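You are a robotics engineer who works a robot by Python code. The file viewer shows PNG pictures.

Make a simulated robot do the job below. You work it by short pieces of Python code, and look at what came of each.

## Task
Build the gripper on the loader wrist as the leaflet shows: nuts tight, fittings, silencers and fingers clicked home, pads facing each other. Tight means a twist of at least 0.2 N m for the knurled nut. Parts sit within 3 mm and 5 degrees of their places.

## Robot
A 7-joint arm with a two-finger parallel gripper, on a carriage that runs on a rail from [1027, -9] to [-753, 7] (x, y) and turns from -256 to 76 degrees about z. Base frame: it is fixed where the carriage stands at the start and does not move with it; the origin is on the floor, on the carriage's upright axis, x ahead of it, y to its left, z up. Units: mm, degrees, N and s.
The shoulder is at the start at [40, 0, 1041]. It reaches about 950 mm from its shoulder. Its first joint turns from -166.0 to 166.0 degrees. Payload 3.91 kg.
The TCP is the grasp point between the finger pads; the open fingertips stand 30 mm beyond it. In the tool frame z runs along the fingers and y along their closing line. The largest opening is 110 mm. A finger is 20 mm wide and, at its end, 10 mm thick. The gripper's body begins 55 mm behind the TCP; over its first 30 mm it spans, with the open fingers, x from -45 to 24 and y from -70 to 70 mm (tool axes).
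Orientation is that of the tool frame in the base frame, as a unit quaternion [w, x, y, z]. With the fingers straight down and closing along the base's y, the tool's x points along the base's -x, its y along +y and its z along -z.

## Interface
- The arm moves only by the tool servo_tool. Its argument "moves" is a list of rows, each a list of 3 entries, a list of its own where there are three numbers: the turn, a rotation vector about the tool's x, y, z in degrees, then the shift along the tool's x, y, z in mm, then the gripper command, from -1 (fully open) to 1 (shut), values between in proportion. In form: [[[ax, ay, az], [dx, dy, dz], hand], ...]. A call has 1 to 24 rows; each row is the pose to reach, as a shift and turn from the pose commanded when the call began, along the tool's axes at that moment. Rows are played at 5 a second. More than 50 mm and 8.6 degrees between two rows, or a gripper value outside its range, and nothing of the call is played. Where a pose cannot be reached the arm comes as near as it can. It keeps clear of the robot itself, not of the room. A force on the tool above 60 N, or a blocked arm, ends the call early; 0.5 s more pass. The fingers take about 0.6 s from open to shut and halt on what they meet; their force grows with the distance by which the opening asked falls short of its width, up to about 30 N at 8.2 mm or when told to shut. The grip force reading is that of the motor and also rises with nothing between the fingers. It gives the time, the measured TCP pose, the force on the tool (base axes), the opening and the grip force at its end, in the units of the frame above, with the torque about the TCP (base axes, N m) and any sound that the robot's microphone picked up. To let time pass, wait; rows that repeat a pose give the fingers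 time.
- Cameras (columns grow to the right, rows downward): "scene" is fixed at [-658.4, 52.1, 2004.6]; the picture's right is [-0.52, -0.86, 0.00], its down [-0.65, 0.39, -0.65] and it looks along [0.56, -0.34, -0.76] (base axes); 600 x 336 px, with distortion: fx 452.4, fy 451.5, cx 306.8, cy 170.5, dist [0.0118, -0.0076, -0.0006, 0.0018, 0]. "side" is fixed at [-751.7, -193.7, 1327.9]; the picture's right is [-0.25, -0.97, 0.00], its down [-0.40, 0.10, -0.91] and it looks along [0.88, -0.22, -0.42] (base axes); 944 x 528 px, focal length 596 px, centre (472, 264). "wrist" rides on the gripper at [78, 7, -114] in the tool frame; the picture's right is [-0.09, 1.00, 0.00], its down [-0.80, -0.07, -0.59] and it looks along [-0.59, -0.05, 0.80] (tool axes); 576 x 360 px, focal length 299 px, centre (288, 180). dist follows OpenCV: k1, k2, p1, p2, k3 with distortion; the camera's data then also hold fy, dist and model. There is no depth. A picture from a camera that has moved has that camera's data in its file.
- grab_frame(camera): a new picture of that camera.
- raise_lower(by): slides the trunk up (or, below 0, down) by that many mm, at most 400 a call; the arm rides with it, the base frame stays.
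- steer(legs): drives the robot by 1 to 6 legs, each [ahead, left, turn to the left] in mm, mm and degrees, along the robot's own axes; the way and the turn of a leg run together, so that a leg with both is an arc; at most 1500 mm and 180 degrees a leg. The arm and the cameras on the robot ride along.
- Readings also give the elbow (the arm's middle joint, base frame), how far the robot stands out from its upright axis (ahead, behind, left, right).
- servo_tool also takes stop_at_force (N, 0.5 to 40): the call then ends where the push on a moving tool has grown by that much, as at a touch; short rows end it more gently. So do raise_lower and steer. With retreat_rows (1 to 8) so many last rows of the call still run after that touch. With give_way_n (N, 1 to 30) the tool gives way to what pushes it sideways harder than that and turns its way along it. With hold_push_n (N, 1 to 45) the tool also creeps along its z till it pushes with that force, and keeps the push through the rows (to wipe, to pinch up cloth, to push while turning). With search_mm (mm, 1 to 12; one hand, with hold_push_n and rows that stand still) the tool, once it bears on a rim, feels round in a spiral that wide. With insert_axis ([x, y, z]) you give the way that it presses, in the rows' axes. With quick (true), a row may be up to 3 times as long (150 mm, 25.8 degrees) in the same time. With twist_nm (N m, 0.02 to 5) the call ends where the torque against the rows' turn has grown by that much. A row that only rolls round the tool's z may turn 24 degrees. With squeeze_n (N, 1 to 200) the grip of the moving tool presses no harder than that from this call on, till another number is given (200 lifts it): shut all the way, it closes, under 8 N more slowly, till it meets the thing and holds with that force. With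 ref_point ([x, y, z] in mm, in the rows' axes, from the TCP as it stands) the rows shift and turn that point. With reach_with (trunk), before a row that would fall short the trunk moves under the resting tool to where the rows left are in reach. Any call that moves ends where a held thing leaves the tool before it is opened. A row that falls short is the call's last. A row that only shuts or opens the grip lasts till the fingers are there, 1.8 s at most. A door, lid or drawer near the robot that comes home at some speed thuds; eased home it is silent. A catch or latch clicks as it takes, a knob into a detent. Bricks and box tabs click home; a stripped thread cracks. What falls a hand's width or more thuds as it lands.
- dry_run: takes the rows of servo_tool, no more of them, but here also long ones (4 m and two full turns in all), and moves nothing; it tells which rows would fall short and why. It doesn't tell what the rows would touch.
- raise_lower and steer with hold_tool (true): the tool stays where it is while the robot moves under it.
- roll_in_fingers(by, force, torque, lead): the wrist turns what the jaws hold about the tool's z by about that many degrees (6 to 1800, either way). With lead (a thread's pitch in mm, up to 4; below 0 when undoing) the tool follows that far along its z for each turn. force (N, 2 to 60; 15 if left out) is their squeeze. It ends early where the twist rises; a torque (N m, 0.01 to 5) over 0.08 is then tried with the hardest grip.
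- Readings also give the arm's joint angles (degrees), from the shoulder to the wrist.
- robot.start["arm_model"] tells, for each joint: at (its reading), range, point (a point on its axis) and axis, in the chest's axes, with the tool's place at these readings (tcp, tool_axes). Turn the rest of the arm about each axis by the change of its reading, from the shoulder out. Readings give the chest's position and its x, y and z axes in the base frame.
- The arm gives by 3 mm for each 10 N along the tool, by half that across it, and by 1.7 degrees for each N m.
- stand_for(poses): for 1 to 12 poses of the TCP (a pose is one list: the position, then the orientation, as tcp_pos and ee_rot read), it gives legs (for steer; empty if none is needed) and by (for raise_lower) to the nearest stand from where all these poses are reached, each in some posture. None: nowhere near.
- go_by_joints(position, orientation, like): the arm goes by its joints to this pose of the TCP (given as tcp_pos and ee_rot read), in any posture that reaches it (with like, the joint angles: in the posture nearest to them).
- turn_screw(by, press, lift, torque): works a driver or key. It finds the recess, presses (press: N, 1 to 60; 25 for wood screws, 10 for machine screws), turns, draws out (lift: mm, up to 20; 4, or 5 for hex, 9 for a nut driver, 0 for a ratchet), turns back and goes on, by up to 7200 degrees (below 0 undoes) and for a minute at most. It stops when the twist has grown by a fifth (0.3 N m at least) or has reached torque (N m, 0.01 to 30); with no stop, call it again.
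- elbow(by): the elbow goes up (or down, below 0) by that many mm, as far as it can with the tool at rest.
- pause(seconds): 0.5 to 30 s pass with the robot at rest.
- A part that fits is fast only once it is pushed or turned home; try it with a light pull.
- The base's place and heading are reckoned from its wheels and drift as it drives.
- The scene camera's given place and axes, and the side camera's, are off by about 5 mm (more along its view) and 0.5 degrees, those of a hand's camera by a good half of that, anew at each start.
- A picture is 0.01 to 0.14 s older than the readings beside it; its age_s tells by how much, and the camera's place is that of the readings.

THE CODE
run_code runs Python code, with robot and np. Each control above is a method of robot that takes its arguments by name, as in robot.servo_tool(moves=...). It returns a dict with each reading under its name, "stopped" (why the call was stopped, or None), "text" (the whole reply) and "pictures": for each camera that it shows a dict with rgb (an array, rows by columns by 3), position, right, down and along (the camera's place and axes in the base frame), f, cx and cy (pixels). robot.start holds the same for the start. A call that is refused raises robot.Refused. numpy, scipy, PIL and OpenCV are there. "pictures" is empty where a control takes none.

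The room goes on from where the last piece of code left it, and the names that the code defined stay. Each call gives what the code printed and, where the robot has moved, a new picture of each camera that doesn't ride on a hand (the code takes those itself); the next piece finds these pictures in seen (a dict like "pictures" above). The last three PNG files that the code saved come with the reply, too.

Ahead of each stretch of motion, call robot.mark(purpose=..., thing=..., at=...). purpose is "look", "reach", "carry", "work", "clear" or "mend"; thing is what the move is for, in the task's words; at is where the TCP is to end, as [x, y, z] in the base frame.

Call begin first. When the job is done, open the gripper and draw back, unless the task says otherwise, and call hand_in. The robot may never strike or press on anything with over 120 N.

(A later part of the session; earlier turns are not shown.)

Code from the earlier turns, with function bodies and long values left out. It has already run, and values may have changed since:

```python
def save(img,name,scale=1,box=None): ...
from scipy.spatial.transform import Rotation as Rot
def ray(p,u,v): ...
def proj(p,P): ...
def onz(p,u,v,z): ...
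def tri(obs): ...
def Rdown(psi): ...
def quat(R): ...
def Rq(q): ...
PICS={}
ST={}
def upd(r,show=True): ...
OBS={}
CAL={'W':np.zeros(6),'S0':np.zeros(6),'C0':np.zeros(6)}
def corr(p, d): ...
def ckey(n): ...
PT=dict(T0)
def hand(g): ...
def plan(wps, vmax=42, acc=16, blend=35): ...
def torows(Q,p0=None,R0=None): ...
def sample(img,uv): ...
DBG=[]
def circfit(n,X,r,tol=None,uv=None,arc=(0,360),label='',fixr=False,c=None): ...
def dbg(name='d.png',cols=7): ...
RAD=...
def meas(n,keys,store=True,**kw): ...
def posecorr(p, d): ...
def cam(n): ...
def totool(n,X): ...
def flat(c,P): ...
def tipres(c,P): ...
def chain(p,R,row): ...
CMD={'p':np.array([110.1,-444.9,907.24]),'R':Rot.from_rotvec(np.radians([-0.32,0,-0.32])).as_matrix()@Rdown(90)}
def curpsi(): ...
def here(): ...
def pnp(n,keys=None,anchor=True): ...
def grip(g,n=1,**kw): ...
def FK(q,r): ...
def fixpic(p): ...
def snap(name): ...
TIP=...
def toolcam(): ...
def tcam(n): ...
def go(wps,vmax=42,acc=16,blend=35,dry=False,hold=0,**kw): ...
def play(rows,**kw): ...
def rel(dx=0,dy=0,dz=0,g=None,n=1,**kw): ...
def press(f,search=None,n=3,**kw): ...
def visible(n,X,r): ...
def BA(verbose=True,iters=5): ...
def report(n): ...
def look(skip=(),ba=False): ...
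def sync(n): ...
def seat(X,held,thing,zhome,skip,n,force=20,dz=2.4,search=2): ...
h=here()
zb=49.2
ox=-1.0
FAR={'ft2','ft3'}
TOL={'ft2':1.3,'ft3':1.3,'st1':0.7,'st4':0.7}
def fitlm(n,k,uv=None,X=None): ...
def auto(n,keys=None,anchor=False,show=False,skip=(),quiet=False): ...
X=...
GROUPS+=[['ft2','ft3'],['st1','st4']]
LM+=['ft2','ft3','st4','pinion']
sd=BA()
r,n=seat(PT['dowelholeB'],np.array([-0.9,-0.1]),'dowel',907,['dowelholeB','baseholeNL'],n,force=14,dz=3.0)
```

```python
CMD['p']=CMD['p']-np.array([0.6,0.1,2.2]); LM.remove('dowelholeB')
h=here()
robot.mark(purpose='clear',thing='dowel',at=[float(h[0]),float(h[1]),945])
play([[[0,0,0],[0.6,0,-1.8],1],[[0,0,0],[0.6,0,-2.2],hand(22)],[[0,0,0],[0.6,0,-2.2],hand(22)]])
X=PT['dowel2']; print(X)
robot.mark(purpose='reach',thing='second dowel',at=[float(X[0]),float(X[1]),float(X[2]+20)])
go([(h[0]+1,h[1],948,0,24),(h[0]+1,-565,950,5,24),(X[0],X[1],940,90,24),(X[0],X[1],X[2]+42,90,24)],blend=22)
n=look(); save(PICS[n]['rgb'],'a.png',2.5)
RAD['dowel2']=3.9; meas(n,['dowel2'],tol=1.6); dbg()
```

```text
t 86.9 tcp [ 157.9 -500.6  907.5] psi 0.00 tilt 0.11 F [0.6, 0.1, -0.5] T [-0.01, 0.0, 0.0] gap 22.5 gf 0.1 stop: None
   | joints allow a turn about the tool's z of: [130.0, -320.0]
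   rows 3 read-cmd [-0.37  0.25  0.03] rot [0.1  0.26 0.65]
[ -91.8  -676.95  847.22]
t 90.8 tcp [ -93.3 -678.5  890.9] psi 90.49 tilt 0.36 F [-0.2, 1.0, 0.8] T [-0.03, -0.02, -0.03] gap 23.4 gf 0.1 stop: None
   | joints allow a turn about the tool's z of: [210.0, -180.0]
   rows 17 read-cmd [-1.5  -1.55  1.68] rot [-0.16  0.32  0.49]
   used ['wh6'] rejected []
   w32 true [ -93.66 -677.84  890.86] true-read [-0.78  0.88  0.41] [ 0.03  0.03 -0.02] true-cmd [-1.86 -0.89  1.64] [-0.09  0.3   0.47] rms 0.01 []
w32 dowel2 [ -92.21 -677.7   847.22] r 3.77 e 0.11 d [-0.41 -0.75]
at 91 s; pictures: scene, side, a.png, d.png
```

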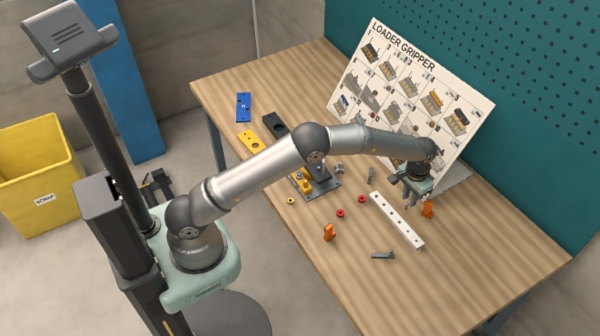

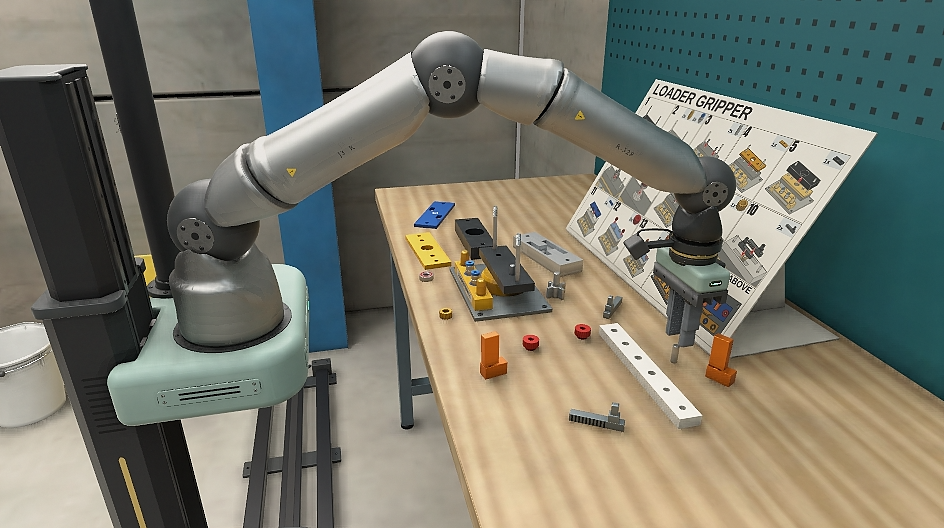

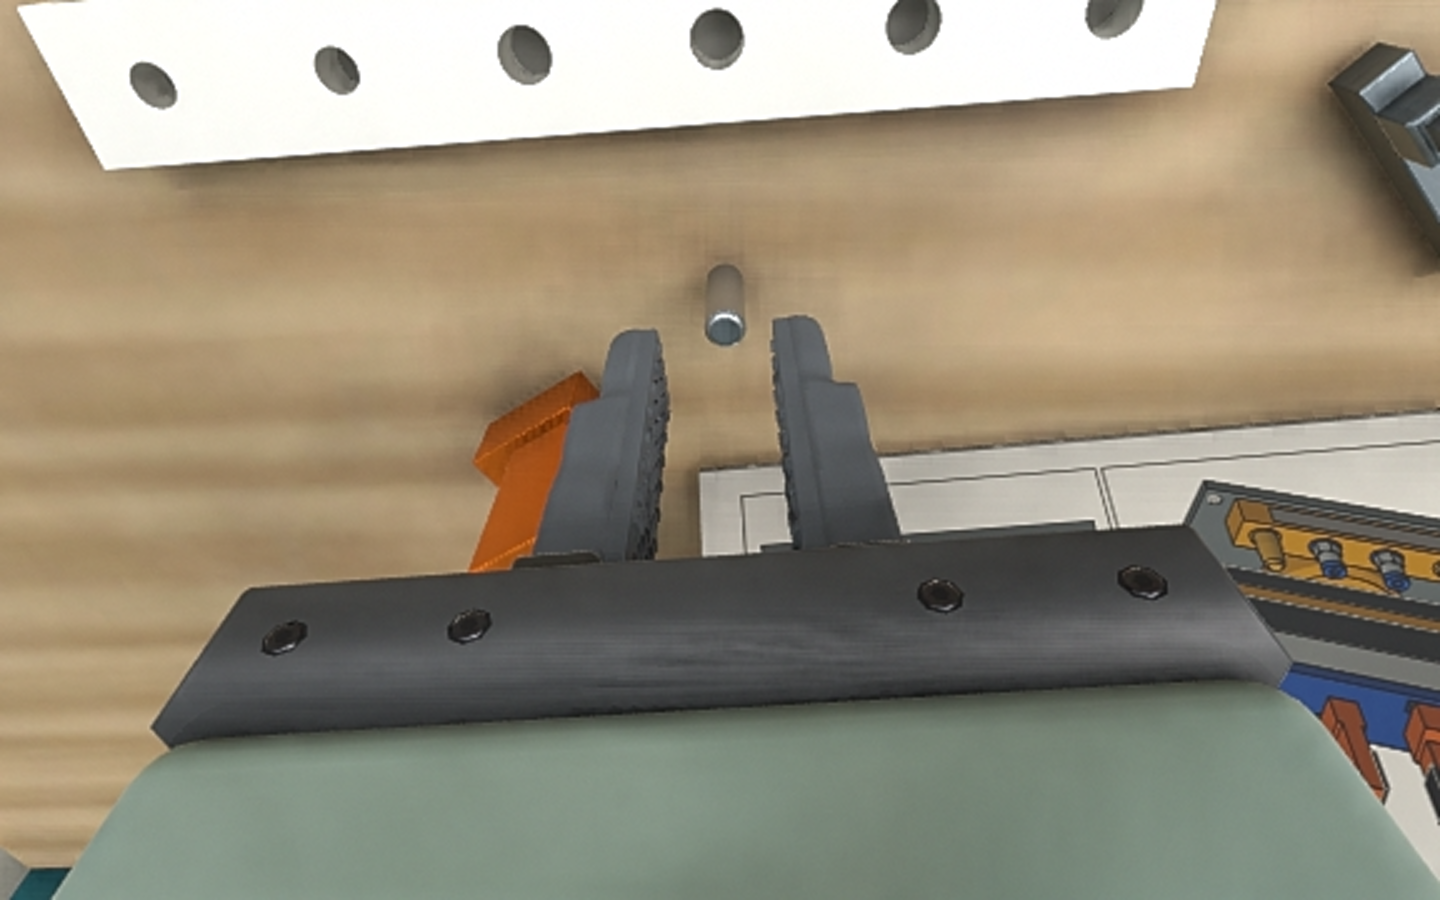

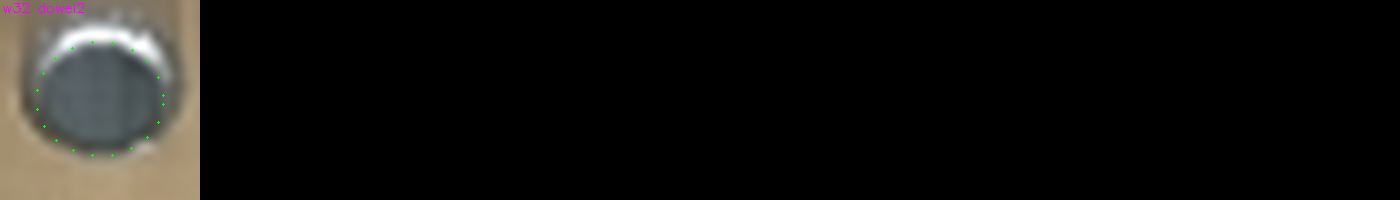

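```python
def resync(n,f=0.7):
    c=cam(n); p=PICS[n]
    CMD['p']=CMD['p']+f*(c['tcp']-p['cmd']); ST['bias']=np.zeros(3)
    CMD['R']=Rot.from_rotvec(f*Rot.from_matrix(c['Rt']@p['cmdR'].T).as_rotvec()).as_matrix()@CMD['R']
X=circfit(n,[PT['dowel2'][0],PT['dowel2'][1],PT['dowel2'][2]-27.0],5.0,tol=1.5,arc=(30,150),fixr=True)[0]; print(X); DBG.clear()
X=np.array([X[0],X[1],PT['dowel2'][2]]); resync(n,0.8)
go([(X[0],X[1],X[2]+33,90,24),(X[0],X[1],X[2]+20,90,24)],vmax=12,blend=3)
n=look(); t=totool(n,X); b=circfit(n,t+[0,0,27],5.0,tol=1.6,arc=(-60,60),c=tcam(n),fixr=True); print(t,b)
assert abs(b[0][1])<1.5 and abs(b[0][0])<3
grip(0)
n=look(); b=circfit(n,[b[0][0],0,t[2]+27],5.0,tol=1.0,arc=(-60,60),c=tcam(n),fixr=True); print(b); dbg()
h=here(); X=PT['dowelholeA']; zb=t[2]+28; ox=b[0][0]
robot.mark(purpose='carry',thing='second dowel',at=[float(X[0]+ox),float(X[1]),float(X[2]+zb-11)])
go([(h[0],h[1],945,92,0),(X[0]-15,-575,952,178,0),(X[0]+ox,X[1],945,180,0,25),(X[0]+ox,X[1],X[2]+zb+3,180,0,8)],blend=20)
n=look(['dowelholeA'],ba=True); save(PICS[n]['rgb'],'a.png',2.5)
print('hole',totool(n,PT['dowelholeA']),CAL['W'])
```

```text
[ -91.99 -676.9   820.22]
t 91.9 tcp [ -90.8 -677.9  868. ] psi 90.49 tilt 0.36 F [0.2, 0.0, 0.0] T [-0.01, 0.04, 0.02] gap 23.4 gf 0.1 stop: None
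   | joints allow a turn about the tool's z of: [210.0, -180.0]
   rows 3 read-cmd [ 1.19 -1.    0.78] rot [-0.16  0.32  0.49]
   used ['wh6'] rejected []
   w33 true [ -91.36 -676.75  868.01] true-read [-0.14  0.83  0.01] [ 0.01  0.   -0.03] true-cmd [0.63 0.15 0.8 ] [-0.12  0.33  0.42] rms 0.01 []
[-0.1  -0.51 20.8 ] (array([-0.27,  0.23, 47.8 ]), 5.0, array([287.52, 130.54]), np.float64(0.03922297599145441))
t 92.4 tcp [ -91.  -677.6  866.9] psi 90.49 tilt 0.36 F [-1.2, -0.4, 0.7] T [0.04, -0.04, 0.0] gap 8.6 gf 29.9 stop: None
   | mean force: [-0.18, 0.34, 0.45]
   | joints allow a turn about the tool's z of: [210.0, -180.0]
   used ['wh6'] rejected []
   w34 true [ -91.49 -676.8   867.22] true-read [-0.1   0.29  0.04] [ 0.    0.   -0.01] true-cmd [0.5 0.1 0. ] [-0.08  0.3   0.44] rms 0.00 []
(array([-0.56,  0.21, 47.8 ]), 5.0, array([287.53, 130.98]), np.float64(0.043153444391349716))
t 96.8 tcp [ 246.8 -500.8  919.1] psi -179.54 tilt 0.16 F [0.4, 0.5, -0.9] T [0.01, -0.01, 0.0] gap 8.6 gf 29.6 stop: None
   | joints allow a turn about the tool's z of: [290.0, -150.0]
   rows 20 read-cmd [ 1.12  0.41 -2.63] rot [0.11 0.11 0.46]
   used ['gry_h2', 'yel_h2', 'ft2'] rejected [('baseholeFL', 4.86, 0.55)]
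   w35 true [ 244.71 -501.49  919.59] true-read [-1.54 -1.31  0.46] [-0.05 -0.   -0.04] true-cmd [-0.97 -0.28 -2.14] [0.11 0.16 0.35] rms 0.02 []
w35 true [ 245.56 -500.93  919.28] true-read [-0.68 -0.75  0.14] true-cmd [-0.12  0.28 -2.45] tilt [0.13 0.13 0.37]
hole [-1.01  0.15 48.6 ] [ 0.17  0.15  0.29 -0.41 -2.13 -6.01]
at 97 s; pictures: scene, side, d.png, a.png
```

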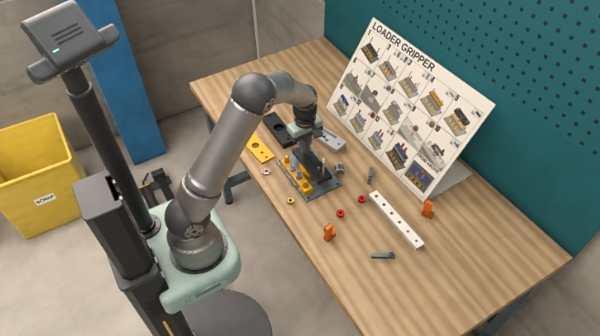

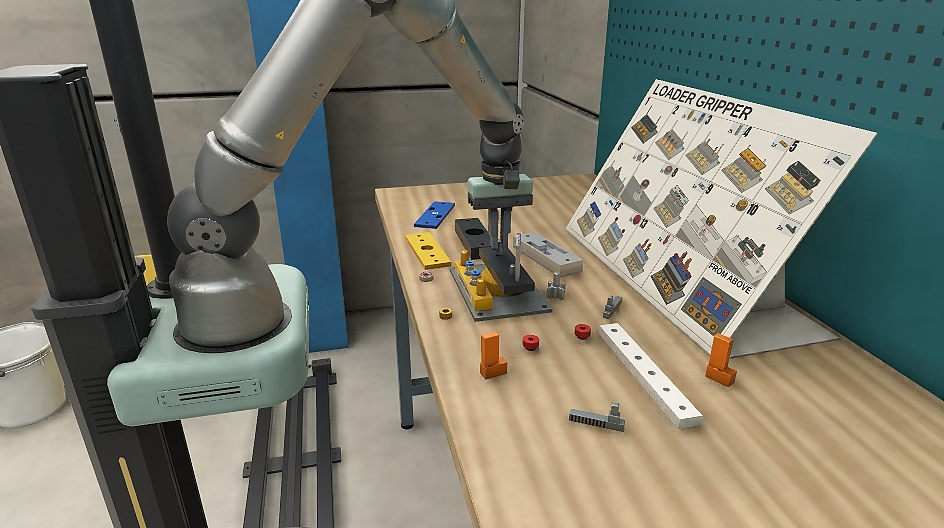

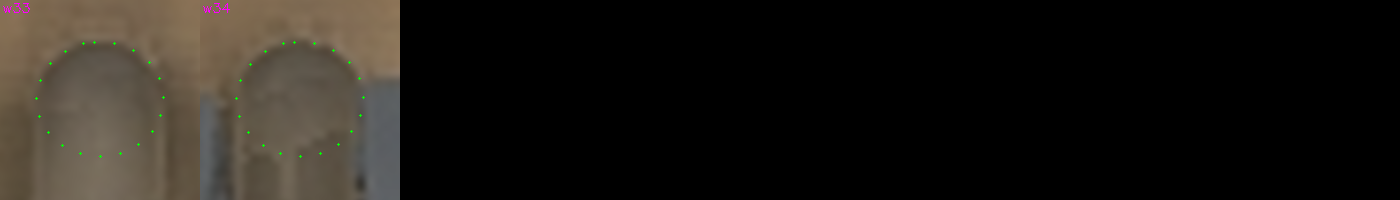

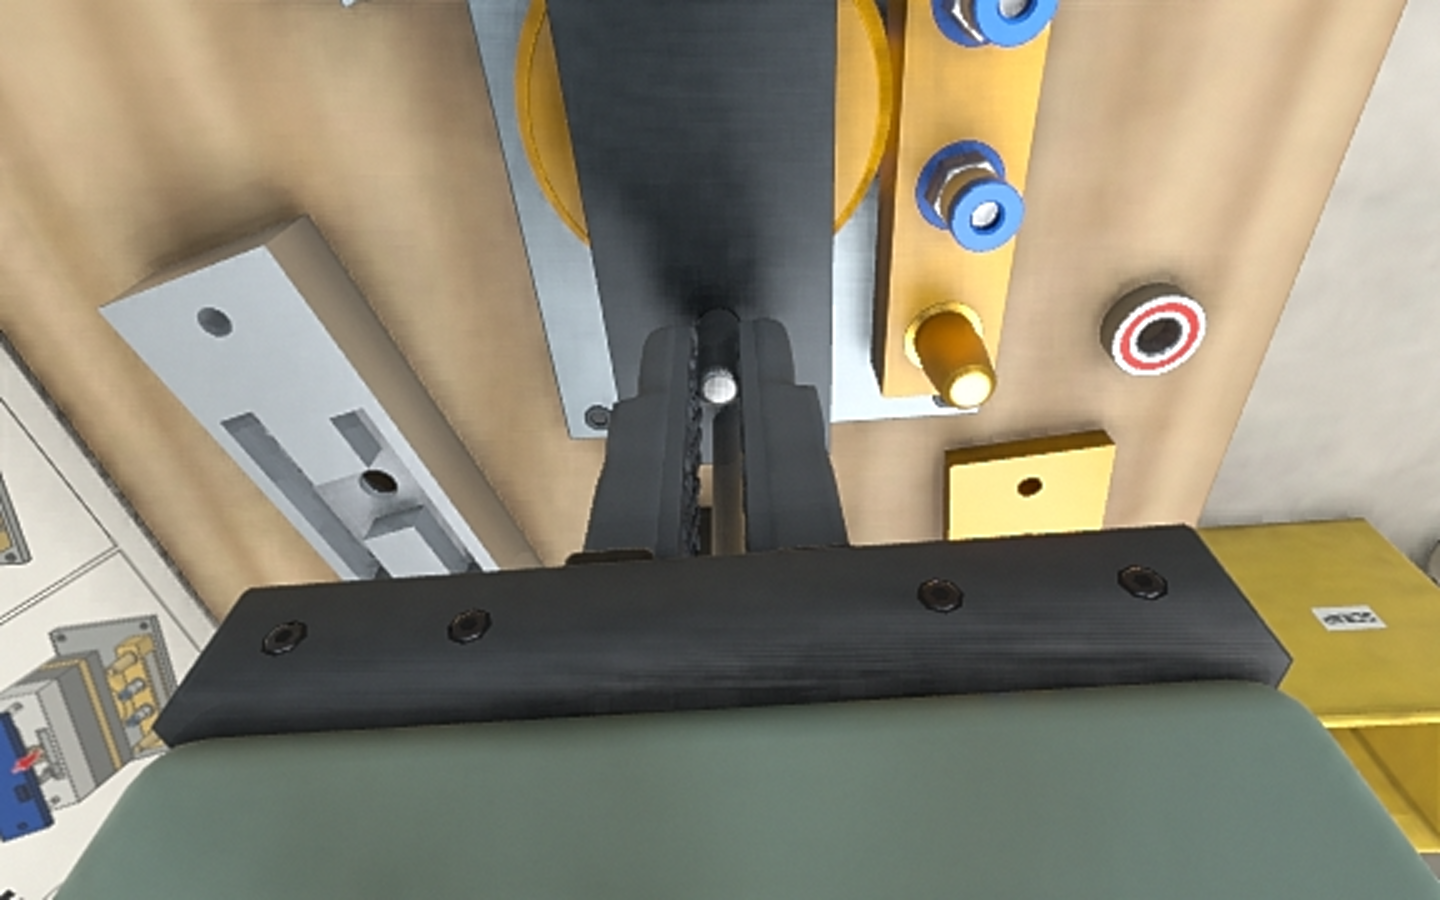

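```python
TOOLOBS=[(np.array([9.1*sx,sy*(PICS[m]['gap']/2+0.8),30]),np.array(uv),0.9) for m,uv,sx,sy in TIP]
PT['baseholeFR']=PT['baseholeNR']+PT['baseholeFL']-PT['baseholeNL']; RAD['baseholeFR']=4.95; GROUPS[2].append('baseholeFR'); LM.append('baseholeFR')
meas(n,['baseholeFR']); meas('ov0',['baseholeFR'],arc=(200,340),fixr=True,store=False)
RAD['bearing']=6.2; meas(n,[('bearing',(1159/2.5,335/2.5))]); LM.append('bearing')
sd=BA(); report(n)
P=np.array([t[0] for t in TOOLOBS]); print((proj(toolcam(),P)-np.array([t[1] for t in TOOLOBS])).round(1).tolist()); print(toolcam()['position'])
print('hole',totool(n,PT['dowelholeA']))
tt=totool('w34',PT['dowel2']); print(tt,PT['dowel2'])
print(circfit('w34',[-0.5,0,tt[2]+27],5.0,tol=1.0,arc=(-60,60),c=tcam('w34'),fixr=True))
print(circfit(n,[-0.5,0,tt[2]+27],5.0,tol=1.0,arc=(-60,60),c=tcam(n),fixr=True))
for k in ['dowelholeA','dowelholeB','studA_top','studB_top','yel_h1','yel_h2','yel_d2','yel_c','bearing']: print(k,PT[k],sd.get(k))
dbg()
```

```text
w35 baseholeFR [ 298.18 -545.04  827.57] r 4.97 e 0.16 d [0.07 0.19]
ov0 baseholeFR [ 297.96 -544.83  827.57] r 4.95 e 0.13 d [-0.15  0.4 ]
w35 bearing [ 283.8  -364.63  826.89] r 6.81 e 0.10 d [-0.05  1.82]
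W [ 0.17  0.14  0.29 -0.52 -1.87 -6.86] sd [0.05 0.04 0.04 0.18 0.22 0.38]
   outliers [('ov0', 'sil1', [-0.0, 0.6])]
w35 true [ 245.8  -500.62  919.28] true-read [-0.45 -0.45  0.14] true-cmd [ 0.11  0.59 -2.45] tilt [0.12 0.14 0.37]
[[-0.3, 0.0], [-0.2, -1.4], [-0.1, -0.3], [-0.1, -0.3], [0.1, -0.1], [-0.1, -0.3], [-0.6, 0.7], [0.6, 0.1], [-0.6, 0.2], [0.2, 1.6], [-0.3, 0.0], [-0.3, 0.3], [-0.4, 0.6]]
[  83.65    7.27 -118.11]
hole [-0.74  0.1  47.77]
[ 0.18 -0.54 18.35] [ -91.87 -677.    848.72]
(array([ 0.62,  0.21, 45.35]), 5.0, array([287.54, 131.02]), np.float64(0.0502303693010826))
(array([ 0.49,  0.17, 45.35]), 5.0, array([287.49, 131.23]), np.float64(0.04048002265663797))
dowelholeA [ 246.42 -500.42  871.5 ] [0.23 0.26 0.46]
dowelholeB [ 158.41 -499.53  871.51] [0.16 0.28 0.44]
studA_top [ 274.94 -500.94  958.6 ] [0.37 0.33 0.53]
studB_top [ 130.45 -499.78  958.85] [0.19 0.32 0.53]
yel_h1 [ 483.13 -384.6   829.8 ] [1.44 0.72 0.54]
yel_h2 [ 340.   -396.38  829.78] [0.26 0.22 0.5 ]
yel_d2 [ 367.88 -394.13  829.85] [0.32 0.24 0.53]
yel_c [ 411.64 -390.13  829.8 ] [1.3  0.68 0.54]
bearing [ 282.87 -365.37  829.16] [0.42 0.42 0.73]
at 97 s; pictures: d.png
```

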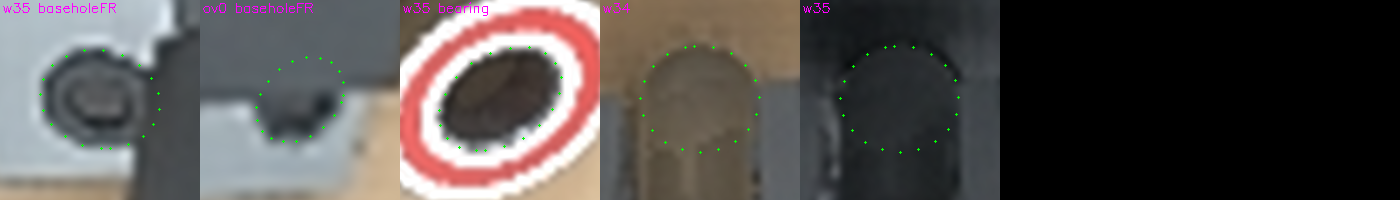

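```python
X=PT['dowelholeA']; held=np.array([0.5,0.17]); resync(n,1.0)
d=totool(n,X)[:2]-held
rel(0.95*d[0],0.95*d[1],0.4)
n=look(['dowelholeA']); d=totool(n,X)[:2]-held; print('residual',d,totool(n,X)[2]); resync(n,1.0)
robot.mark(purpose='work',thing='second dowel',at=[float(X[0]),float(X[1]),907])
d=0.8*d if np.hypot(*d)>0.3 else 0*d
play([[[0,0,0],[d[0],d[1],z],1] for z in (0.3,2,4.5,7,9.5,12,14)],stop_at_force=5)
n=look(['dowelholeA']); print('hole',totool(n,X)); save(PICS[n]['rgb'],'b.png',10,(225,85,365,195))
```

```text
t 97.3 tcp [ 245.9 -499.3  918.7] psi -179.54 tilt 0.16 F [1.0, 0.5, 0.3] T [-0.01, -0.04, -0.02] gap 8.6 gf 30.0 stop: None
   | joints allow a turn about the tool's z of: [290.0, -150.0]
   rows 1 read-cmd [-1.07  1.38 -0.17] rot [-0.01 -0.02  0.09]
   used ['gry_h2', 'yel_h2', 'ft2'] rejected [('baseholeFL', 3.11, 0.18), ('bearing', 6.82, 0.09)]
   w36 true [ 246.39 -499.29  919.36] true-read [-0.13  0.1  -0.11] [-0.01 -0.04 -0.06] true-cmd [-0.58  1.39  0.49] [-0.02  0.01 -0.04] rms 0.03 []
residual [-0.64 -1.38] 47.85830400196258
t 98.7 tcp [ 248.2 -501.6  917.5] psi -179.54 tilt 0.16 F [-0.1, 0.4, 0.0] T [-0.03, 0.0, 0.0] gap 8.6 gf 30.0 stop: stopped in row 5: the force on the tool changed by as much as was asked; the commanded pose now lies on the row's line, as far along as the tool got
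   | joints allow a turn about the tool's z of: [290.0, -150.0]
   | stopped in row 5: the force on the tool changed by as much as was asked; the commanded pose now lies on the row's line, as far along as the tool got
   rows 7 read-cmd [ 1.3  -1.21 -0.01] rot [ 0.02 -0.03  0.13]
   used ['gry_h2', 'yel_h2', 'ft2'] rejected [('baseholeFL', 3.06, 0.48), ('bearing', 6.81, 0.09)]
   w37 true [ 247.6  -501.22  917.59] true-read [-0.38 -0.06  0.01] [-0.03  0.02 -0.05] true-cmd [ 0.7  -0.84  0.09] [0.04 0.04 0.01] rms 0.02 []
hole [ 1.04  0.7  46.1 ]
at 99 s; pictures: scene, side, b.png
```

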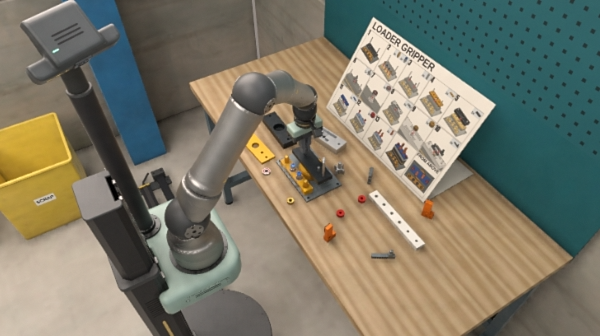

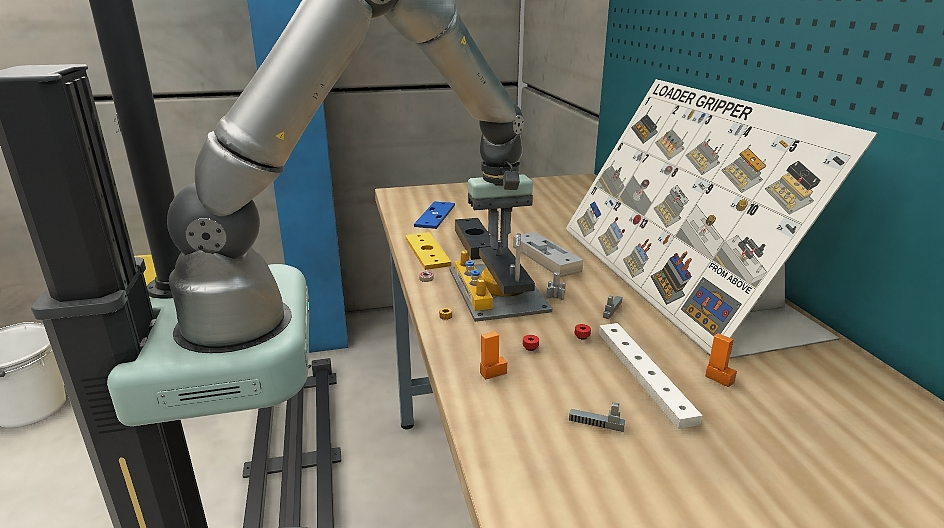

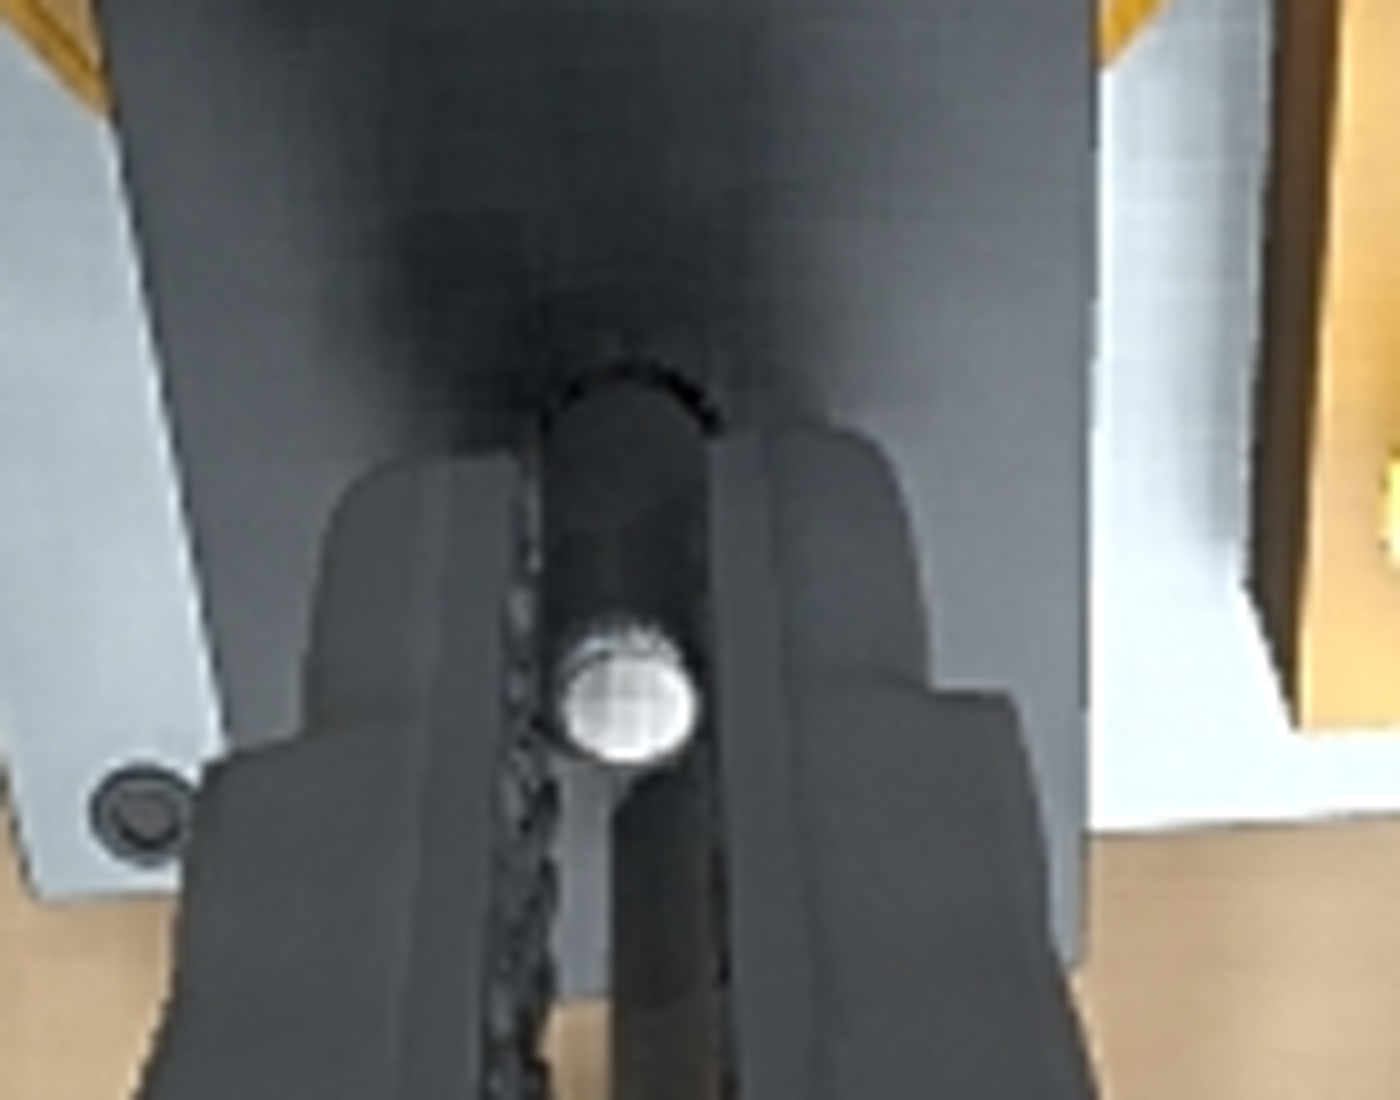

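```python
r=press(12,search=2)
n=look(['dowelholeA']); print('hole',totool(n,X)); save(PICS[n]['rgb'],'b.png',10,(225,85,365,195))
```

```text
t 101.2 tcp [ 247.6 -500.7  905.5] psi -179.77 tilt 0.51 F [-0.5, 0.2, 0.9] T [-0.02, 0.0, 0.0] gap 8.6 gf 29.9 stop: stopped in row 3: it sank and bears again, or is held from two sides; the commanded pose is now the measured one
   | mean force: [-0.07, 1.45, 6.33]
   | joints allow a turn about the tool's z of: [290.0, -150.0]
   | the tool went since the first touch: [-0.1, 0.1, -10.8]
   | stopped in row 3: it sank and bears again, or is held from two sides; the commanded pose is now the measured one
   rows 3 read-cmd [-0.07  0.03  0.27] rot [ 0.36  0.09 -0.1 ]
   used ['gry_h2', 'yel_h2', 'ft2'] rejected [('baseholeFL', 3.88, 0.38), ('bearing', 6.8, 0.07)]
   w38 true [ 247.34 -501.23  906.71] true-read [-0.21 -0.21  0.4 ] [ 0.05 -0.05  0.03] true-cmd [-0.34 -0.5   1.48] [ 0.42  0.05 -0.05] rms 0.02 []
hole [ 0.8   0.5  35.22]
at 101 s; pictures: scene, side, b.png
```

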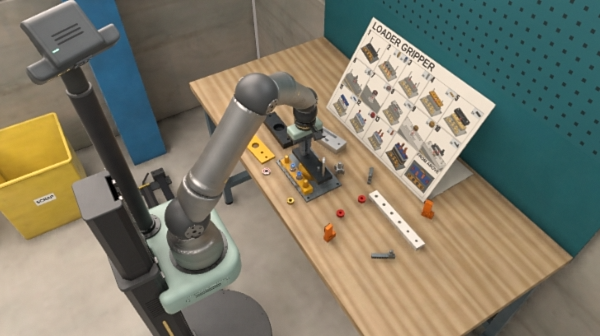

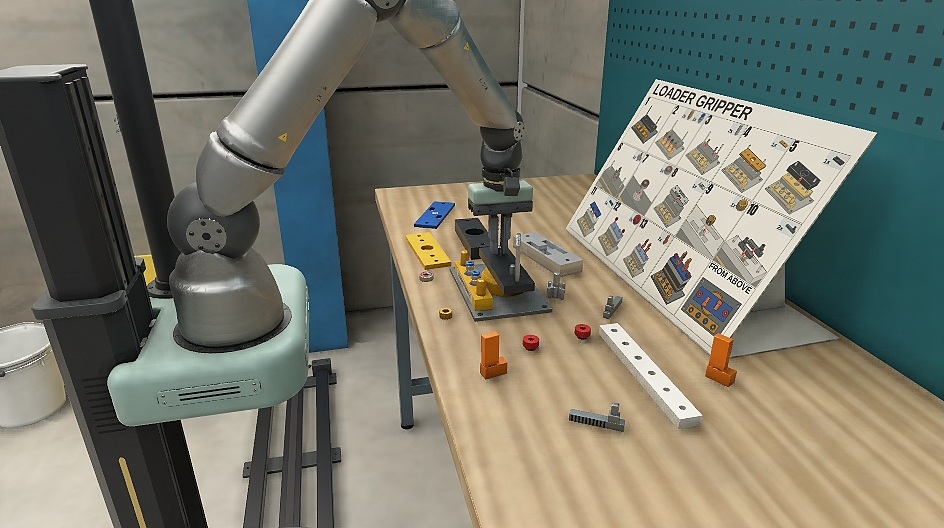

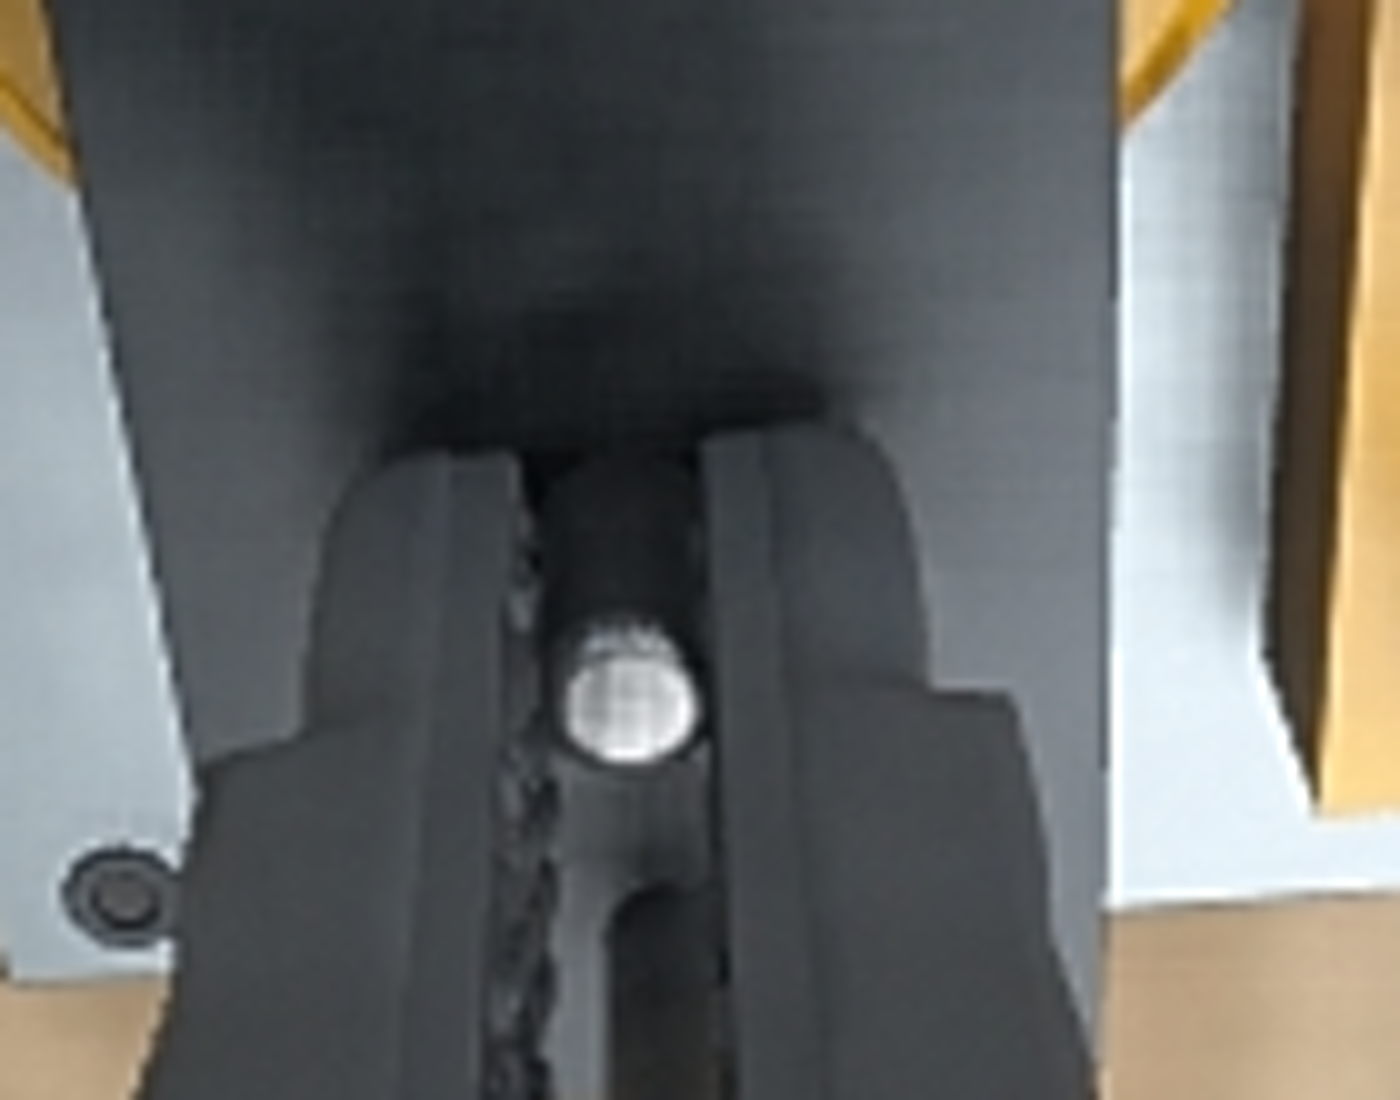

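```python
RAD['bearing']=6.8; LM.remove('dowelholeA')
CMD['p']=cam(n)['tcp'].copy(); CMD['R']=cam(n)['Rt'].copy(); ST['bias']=np.zeros(3)
h=here()
robot.mark(purpose='clear',thing='second dowel',at=[float(h[0]),float(h[1]),940])
grip(22)
X=PT['yel_c']; d=PT['yel_h1']-PT['yel_h2']; psi=180+np.degrees(np.arctan2(d[1],d[0])); print(X,psi)
robot.mark(purpose='reach',thing='yellow plate',at=[float(X[0]),float(X[1]),852])
go([(h[0],h[1],942,180,22),(255,-432,945,181,30),(X[0],X[1],925,psi,72),(X[0],X[1],X[2]+48,psi,72)],blend=22)
RAD['yel_d2']=5.22
n=look(['yel_c','yel_h1']); save(PICS[n]['rgb'],'a.png',2.5)
```

```text
t 101.7 tcp [ 247.6 -500.7  905.6] psi -179.77 tilt 0.51 F [-0.1, 0.4, -0.4] T [-0.02, -0.01, 0.03] gap 22.5 gf 0.1 stop: None
   | mean force: [-0.07, 0.38, -0.16]
   | joints allow a turn about the tool's z of: [290.0, -150.0]
[ 411.64 -390.13  829.8 ] 184.70378185547978
t 104.2 tcp [ 413.4 -391.3  877.4] psi -175.41 tilt 0.26 F [-0.2, 0.0, 1.1] T [0.02, 0.0, 0.02] gap 72.3 gf 0.0 stop: None
   | joints allow a turn about the tool's z of: [270.0, -170.0]
   rows 10 read-cmd [ 1.76 -1.17 -0.4 ] rot [-0.23  0.11 -0.12]
   used ['blk_h2', 'yel_d2'] rejected []
   w39 true [ 412.95 -391.36  877.93] true-read [0.11 0.28 0.65] [-0.02  0.02  0.02] true-cmd [ 1.31 -1.23  0.13] [-0.24  0.12 -0.1 ] rms 0.02 []
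at 104 s; pictures: scene, side, a.png
```

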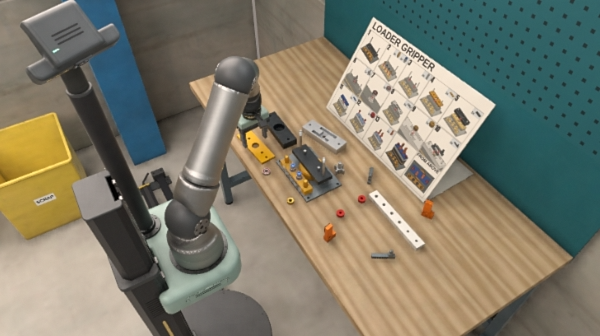

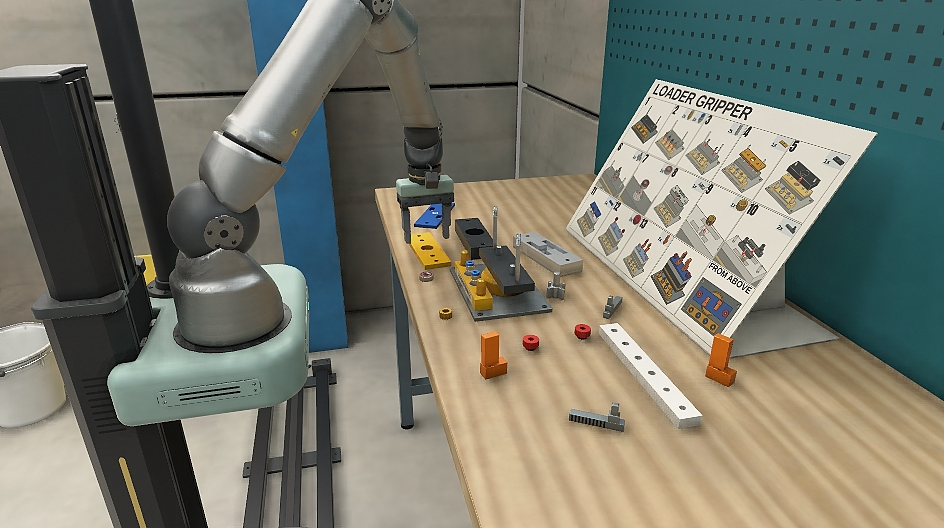

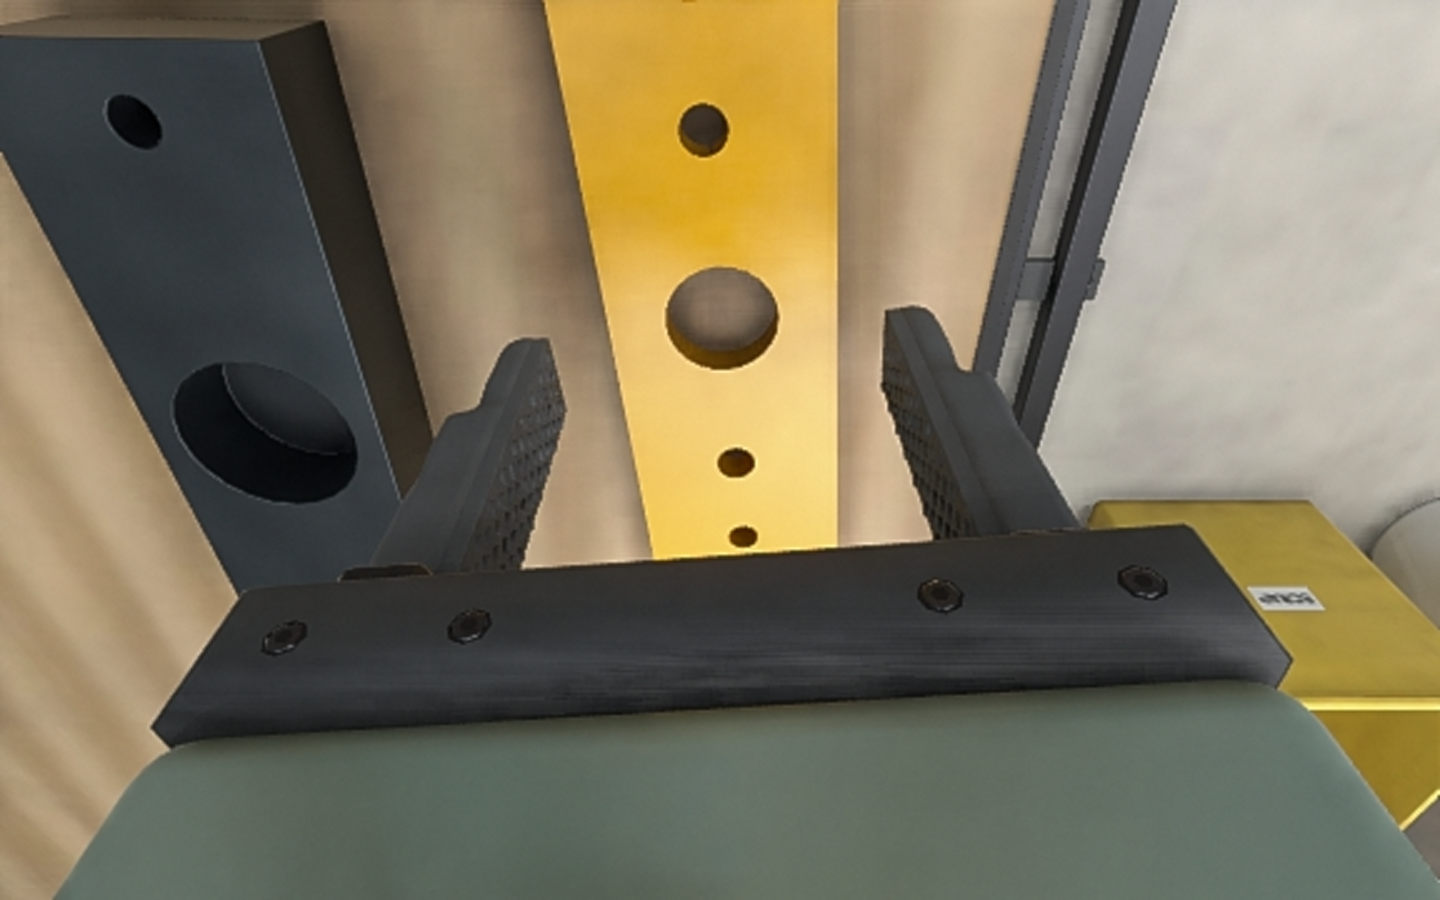

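```python
RAD['yel_c']=13; meas(n,[('yel_c',(722/2.5,318/2.5)),('yel_h1',(743/2.5,536/2.5))])
PT['yel_d1']=onz(cam(n),736/2.5,462/2.5,PT['yel_c'][2]); RAD['yel_d1']=5.22; GROUPS[8].append('yel_d1'); meas(n,['yel_d1'])
PT['blk_c']=onz(cam(n),265/2.5,432/2.5,PT['blk_h2'][2]); RAD['blk_c']=19; GROUPS[9].append('blk_c'); meas(n,['blk_c'],tol=3); meas('w22',['blk_c'],tol=3)
sd=BA(); report(n)
for k in ['yel_h1','yel_d1','yel_c','yel_d2','yel_h2','blk_c','blk_h2']: print(k,PT[k],sd.get(k),totool(n,PT[k]))
c=cam(n); z=PT['yel_c'][2]
for uv in [(546,5),(652,555),(837,5),(837,545)]: print(totool(n,onz(c,uv[0]/2.5,uv[1]/2.5,z)))
# thickness: lower rim of the centre hole
for zz in (820,821,822,823):
    print(zz,circfit(n,[PT['yel_c'][0],PT['yel_c'][1],zz],13.,tol=1.5,arc=(-50,60),fixr=True)[0]-PT['yel_c'])
dbg()
```

```text
w39 yel_c [ 411.71 -390.6   829.8 ] r 13.80 e 0.05 d [ 0.08 -0.47]
w39 yel_h1 [ 483.58 -384.73  829.8 ] r 4.32 e 0.06 d [ 0.46 -0.13]
w39 yel_d1 [ 455.61 -387.03  829.8 ] r 5.17 e 0.06 d [0.46 0.02]
w39 blk_c [ 433.11 -501.13  847.64] r 20.97 e 0.07 d [1.65 0.15]
w22 blk_c [ 433.08 -501.13  847.64] r 20.91 e 0.14 d [1.62 0.16]
W [ 0.17  0.12  0.28 -0.44 -1.86 -6.91] sd [0.04 0.04 0.03 0.16 0.2  0.33]
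   outliers [('ov0', 'sil1', [-0.0, 0.6])]
w39 true [ 413.01 -391.4   877.75] true-read [0.17 0.23 0.47] true-cmd [ 1.37 -1.27 -0.05] tilt [-0.23  0.12 -0.11]
yel_h1 [ 483.55 -384.78  829.72] [0.48 0.29 0.47] [-70.96   1.14  47.86]
yel_d1 [ 455.15 -387.05  829.8 ] None [-42.47   1.14  47.84]
yel_c [ 411.72 -390.62  829.73] [0.32 0.23 0.47] [ 1.11  1.07 48.02]
yel_d2 [ 367.9  -394.14  829.77] [0.24 0.18 0.45] [45.06  1.07 48.09]
yel_h2 [ 340.02 -396.37  829.72] [0.2  0.17 0.43] [73.04  1.07 48.2 ]
blk_c [ 433.05 -501.1   847.6 ] [0.4  0.33 0.49] [ -11.27 -110.84   30.55]
blk_h2 [ 361.22 -499.68  847.6 ] [0.24 0.25 0.45] [  60.21 -103.67   30.69]
[ 70.48 -26.71  48.29]
[-75.82 -27.34  47.95]
[65.46 28.91 48.07]
[-76.71  29.21  47.73]
820 [ 0.79  0.42 -9.73]
821 [ 0.3   0.3  -8.73]
822 [-0.23  0.24 -7.73]
823 [-0.82  0.28 -6.73]
at 104 s; pictures: d.png
```

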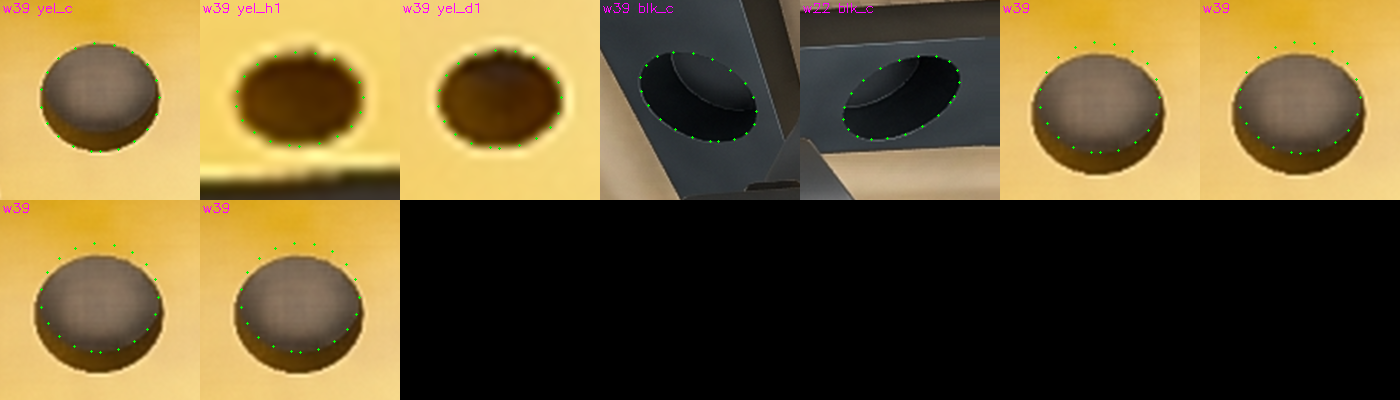

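```python
RAD['yel_c']=13.8; RAD['yel_h1']=4.35; RAD['yel_h2']=4.4; RAD['blk_c']=20.95; LM+=['yel_d1','blk_c']; TOL['blk_c']=2.0; TOL['yel_c']=2.0
resync(n,0.7); X=PT['yel_c']; psi=184.65
go([(X[0],X[1],868,psi,72),(X[0],X[1],853.0,psi,72)],vmax=10,blend=3,stop_at_force=4)
n=look(ba=True); print([totool(n,PT[k]) for k in ['yel_d2','yel_c','yel_d1']])
```

```text
t 105.6 tcp [ 411.7 -390.9  852.3] psi -175.30 tilt 0.41 F [-1.3, -0.4, -0.2] T [0.01, 0.0, 0.03] gap 72.3 gf 0.1 stop: None
   | joints allow a turn about the tool's z of: [270.0, -170.0]
   rows 4 read-cmd [-0.02 -0.28 -0.7 ] rot [ 0.24 -0.33  0.05]
   used ['yel_c', 'yel_d2', 'yel_d1'] rejected []
   w40 true [ 412.1  -390.96  851.67] true-read [ 0.38 -0.4  -0.7 ] [-0.01  0.06 -0.02] true-cmd [ 0.38 -0.34 -1.33] [ 0.26 -0.27 -0.02] rms 0.11 []
w40 true [ 411.89 -390.88  852.19] true-read [ 0.17 -0.32 -0.19] true-cmd [ 0.17 -0.26 -0.81] tilt [ 0.26 -0.32 -0.01]
[array([44.28,  0.26, 22.09]), array([ 0.31,  0.26, 22.4 ]), array([-43.74,   0.27,  22.65])]
at 106 s; pictures: scene, side
```

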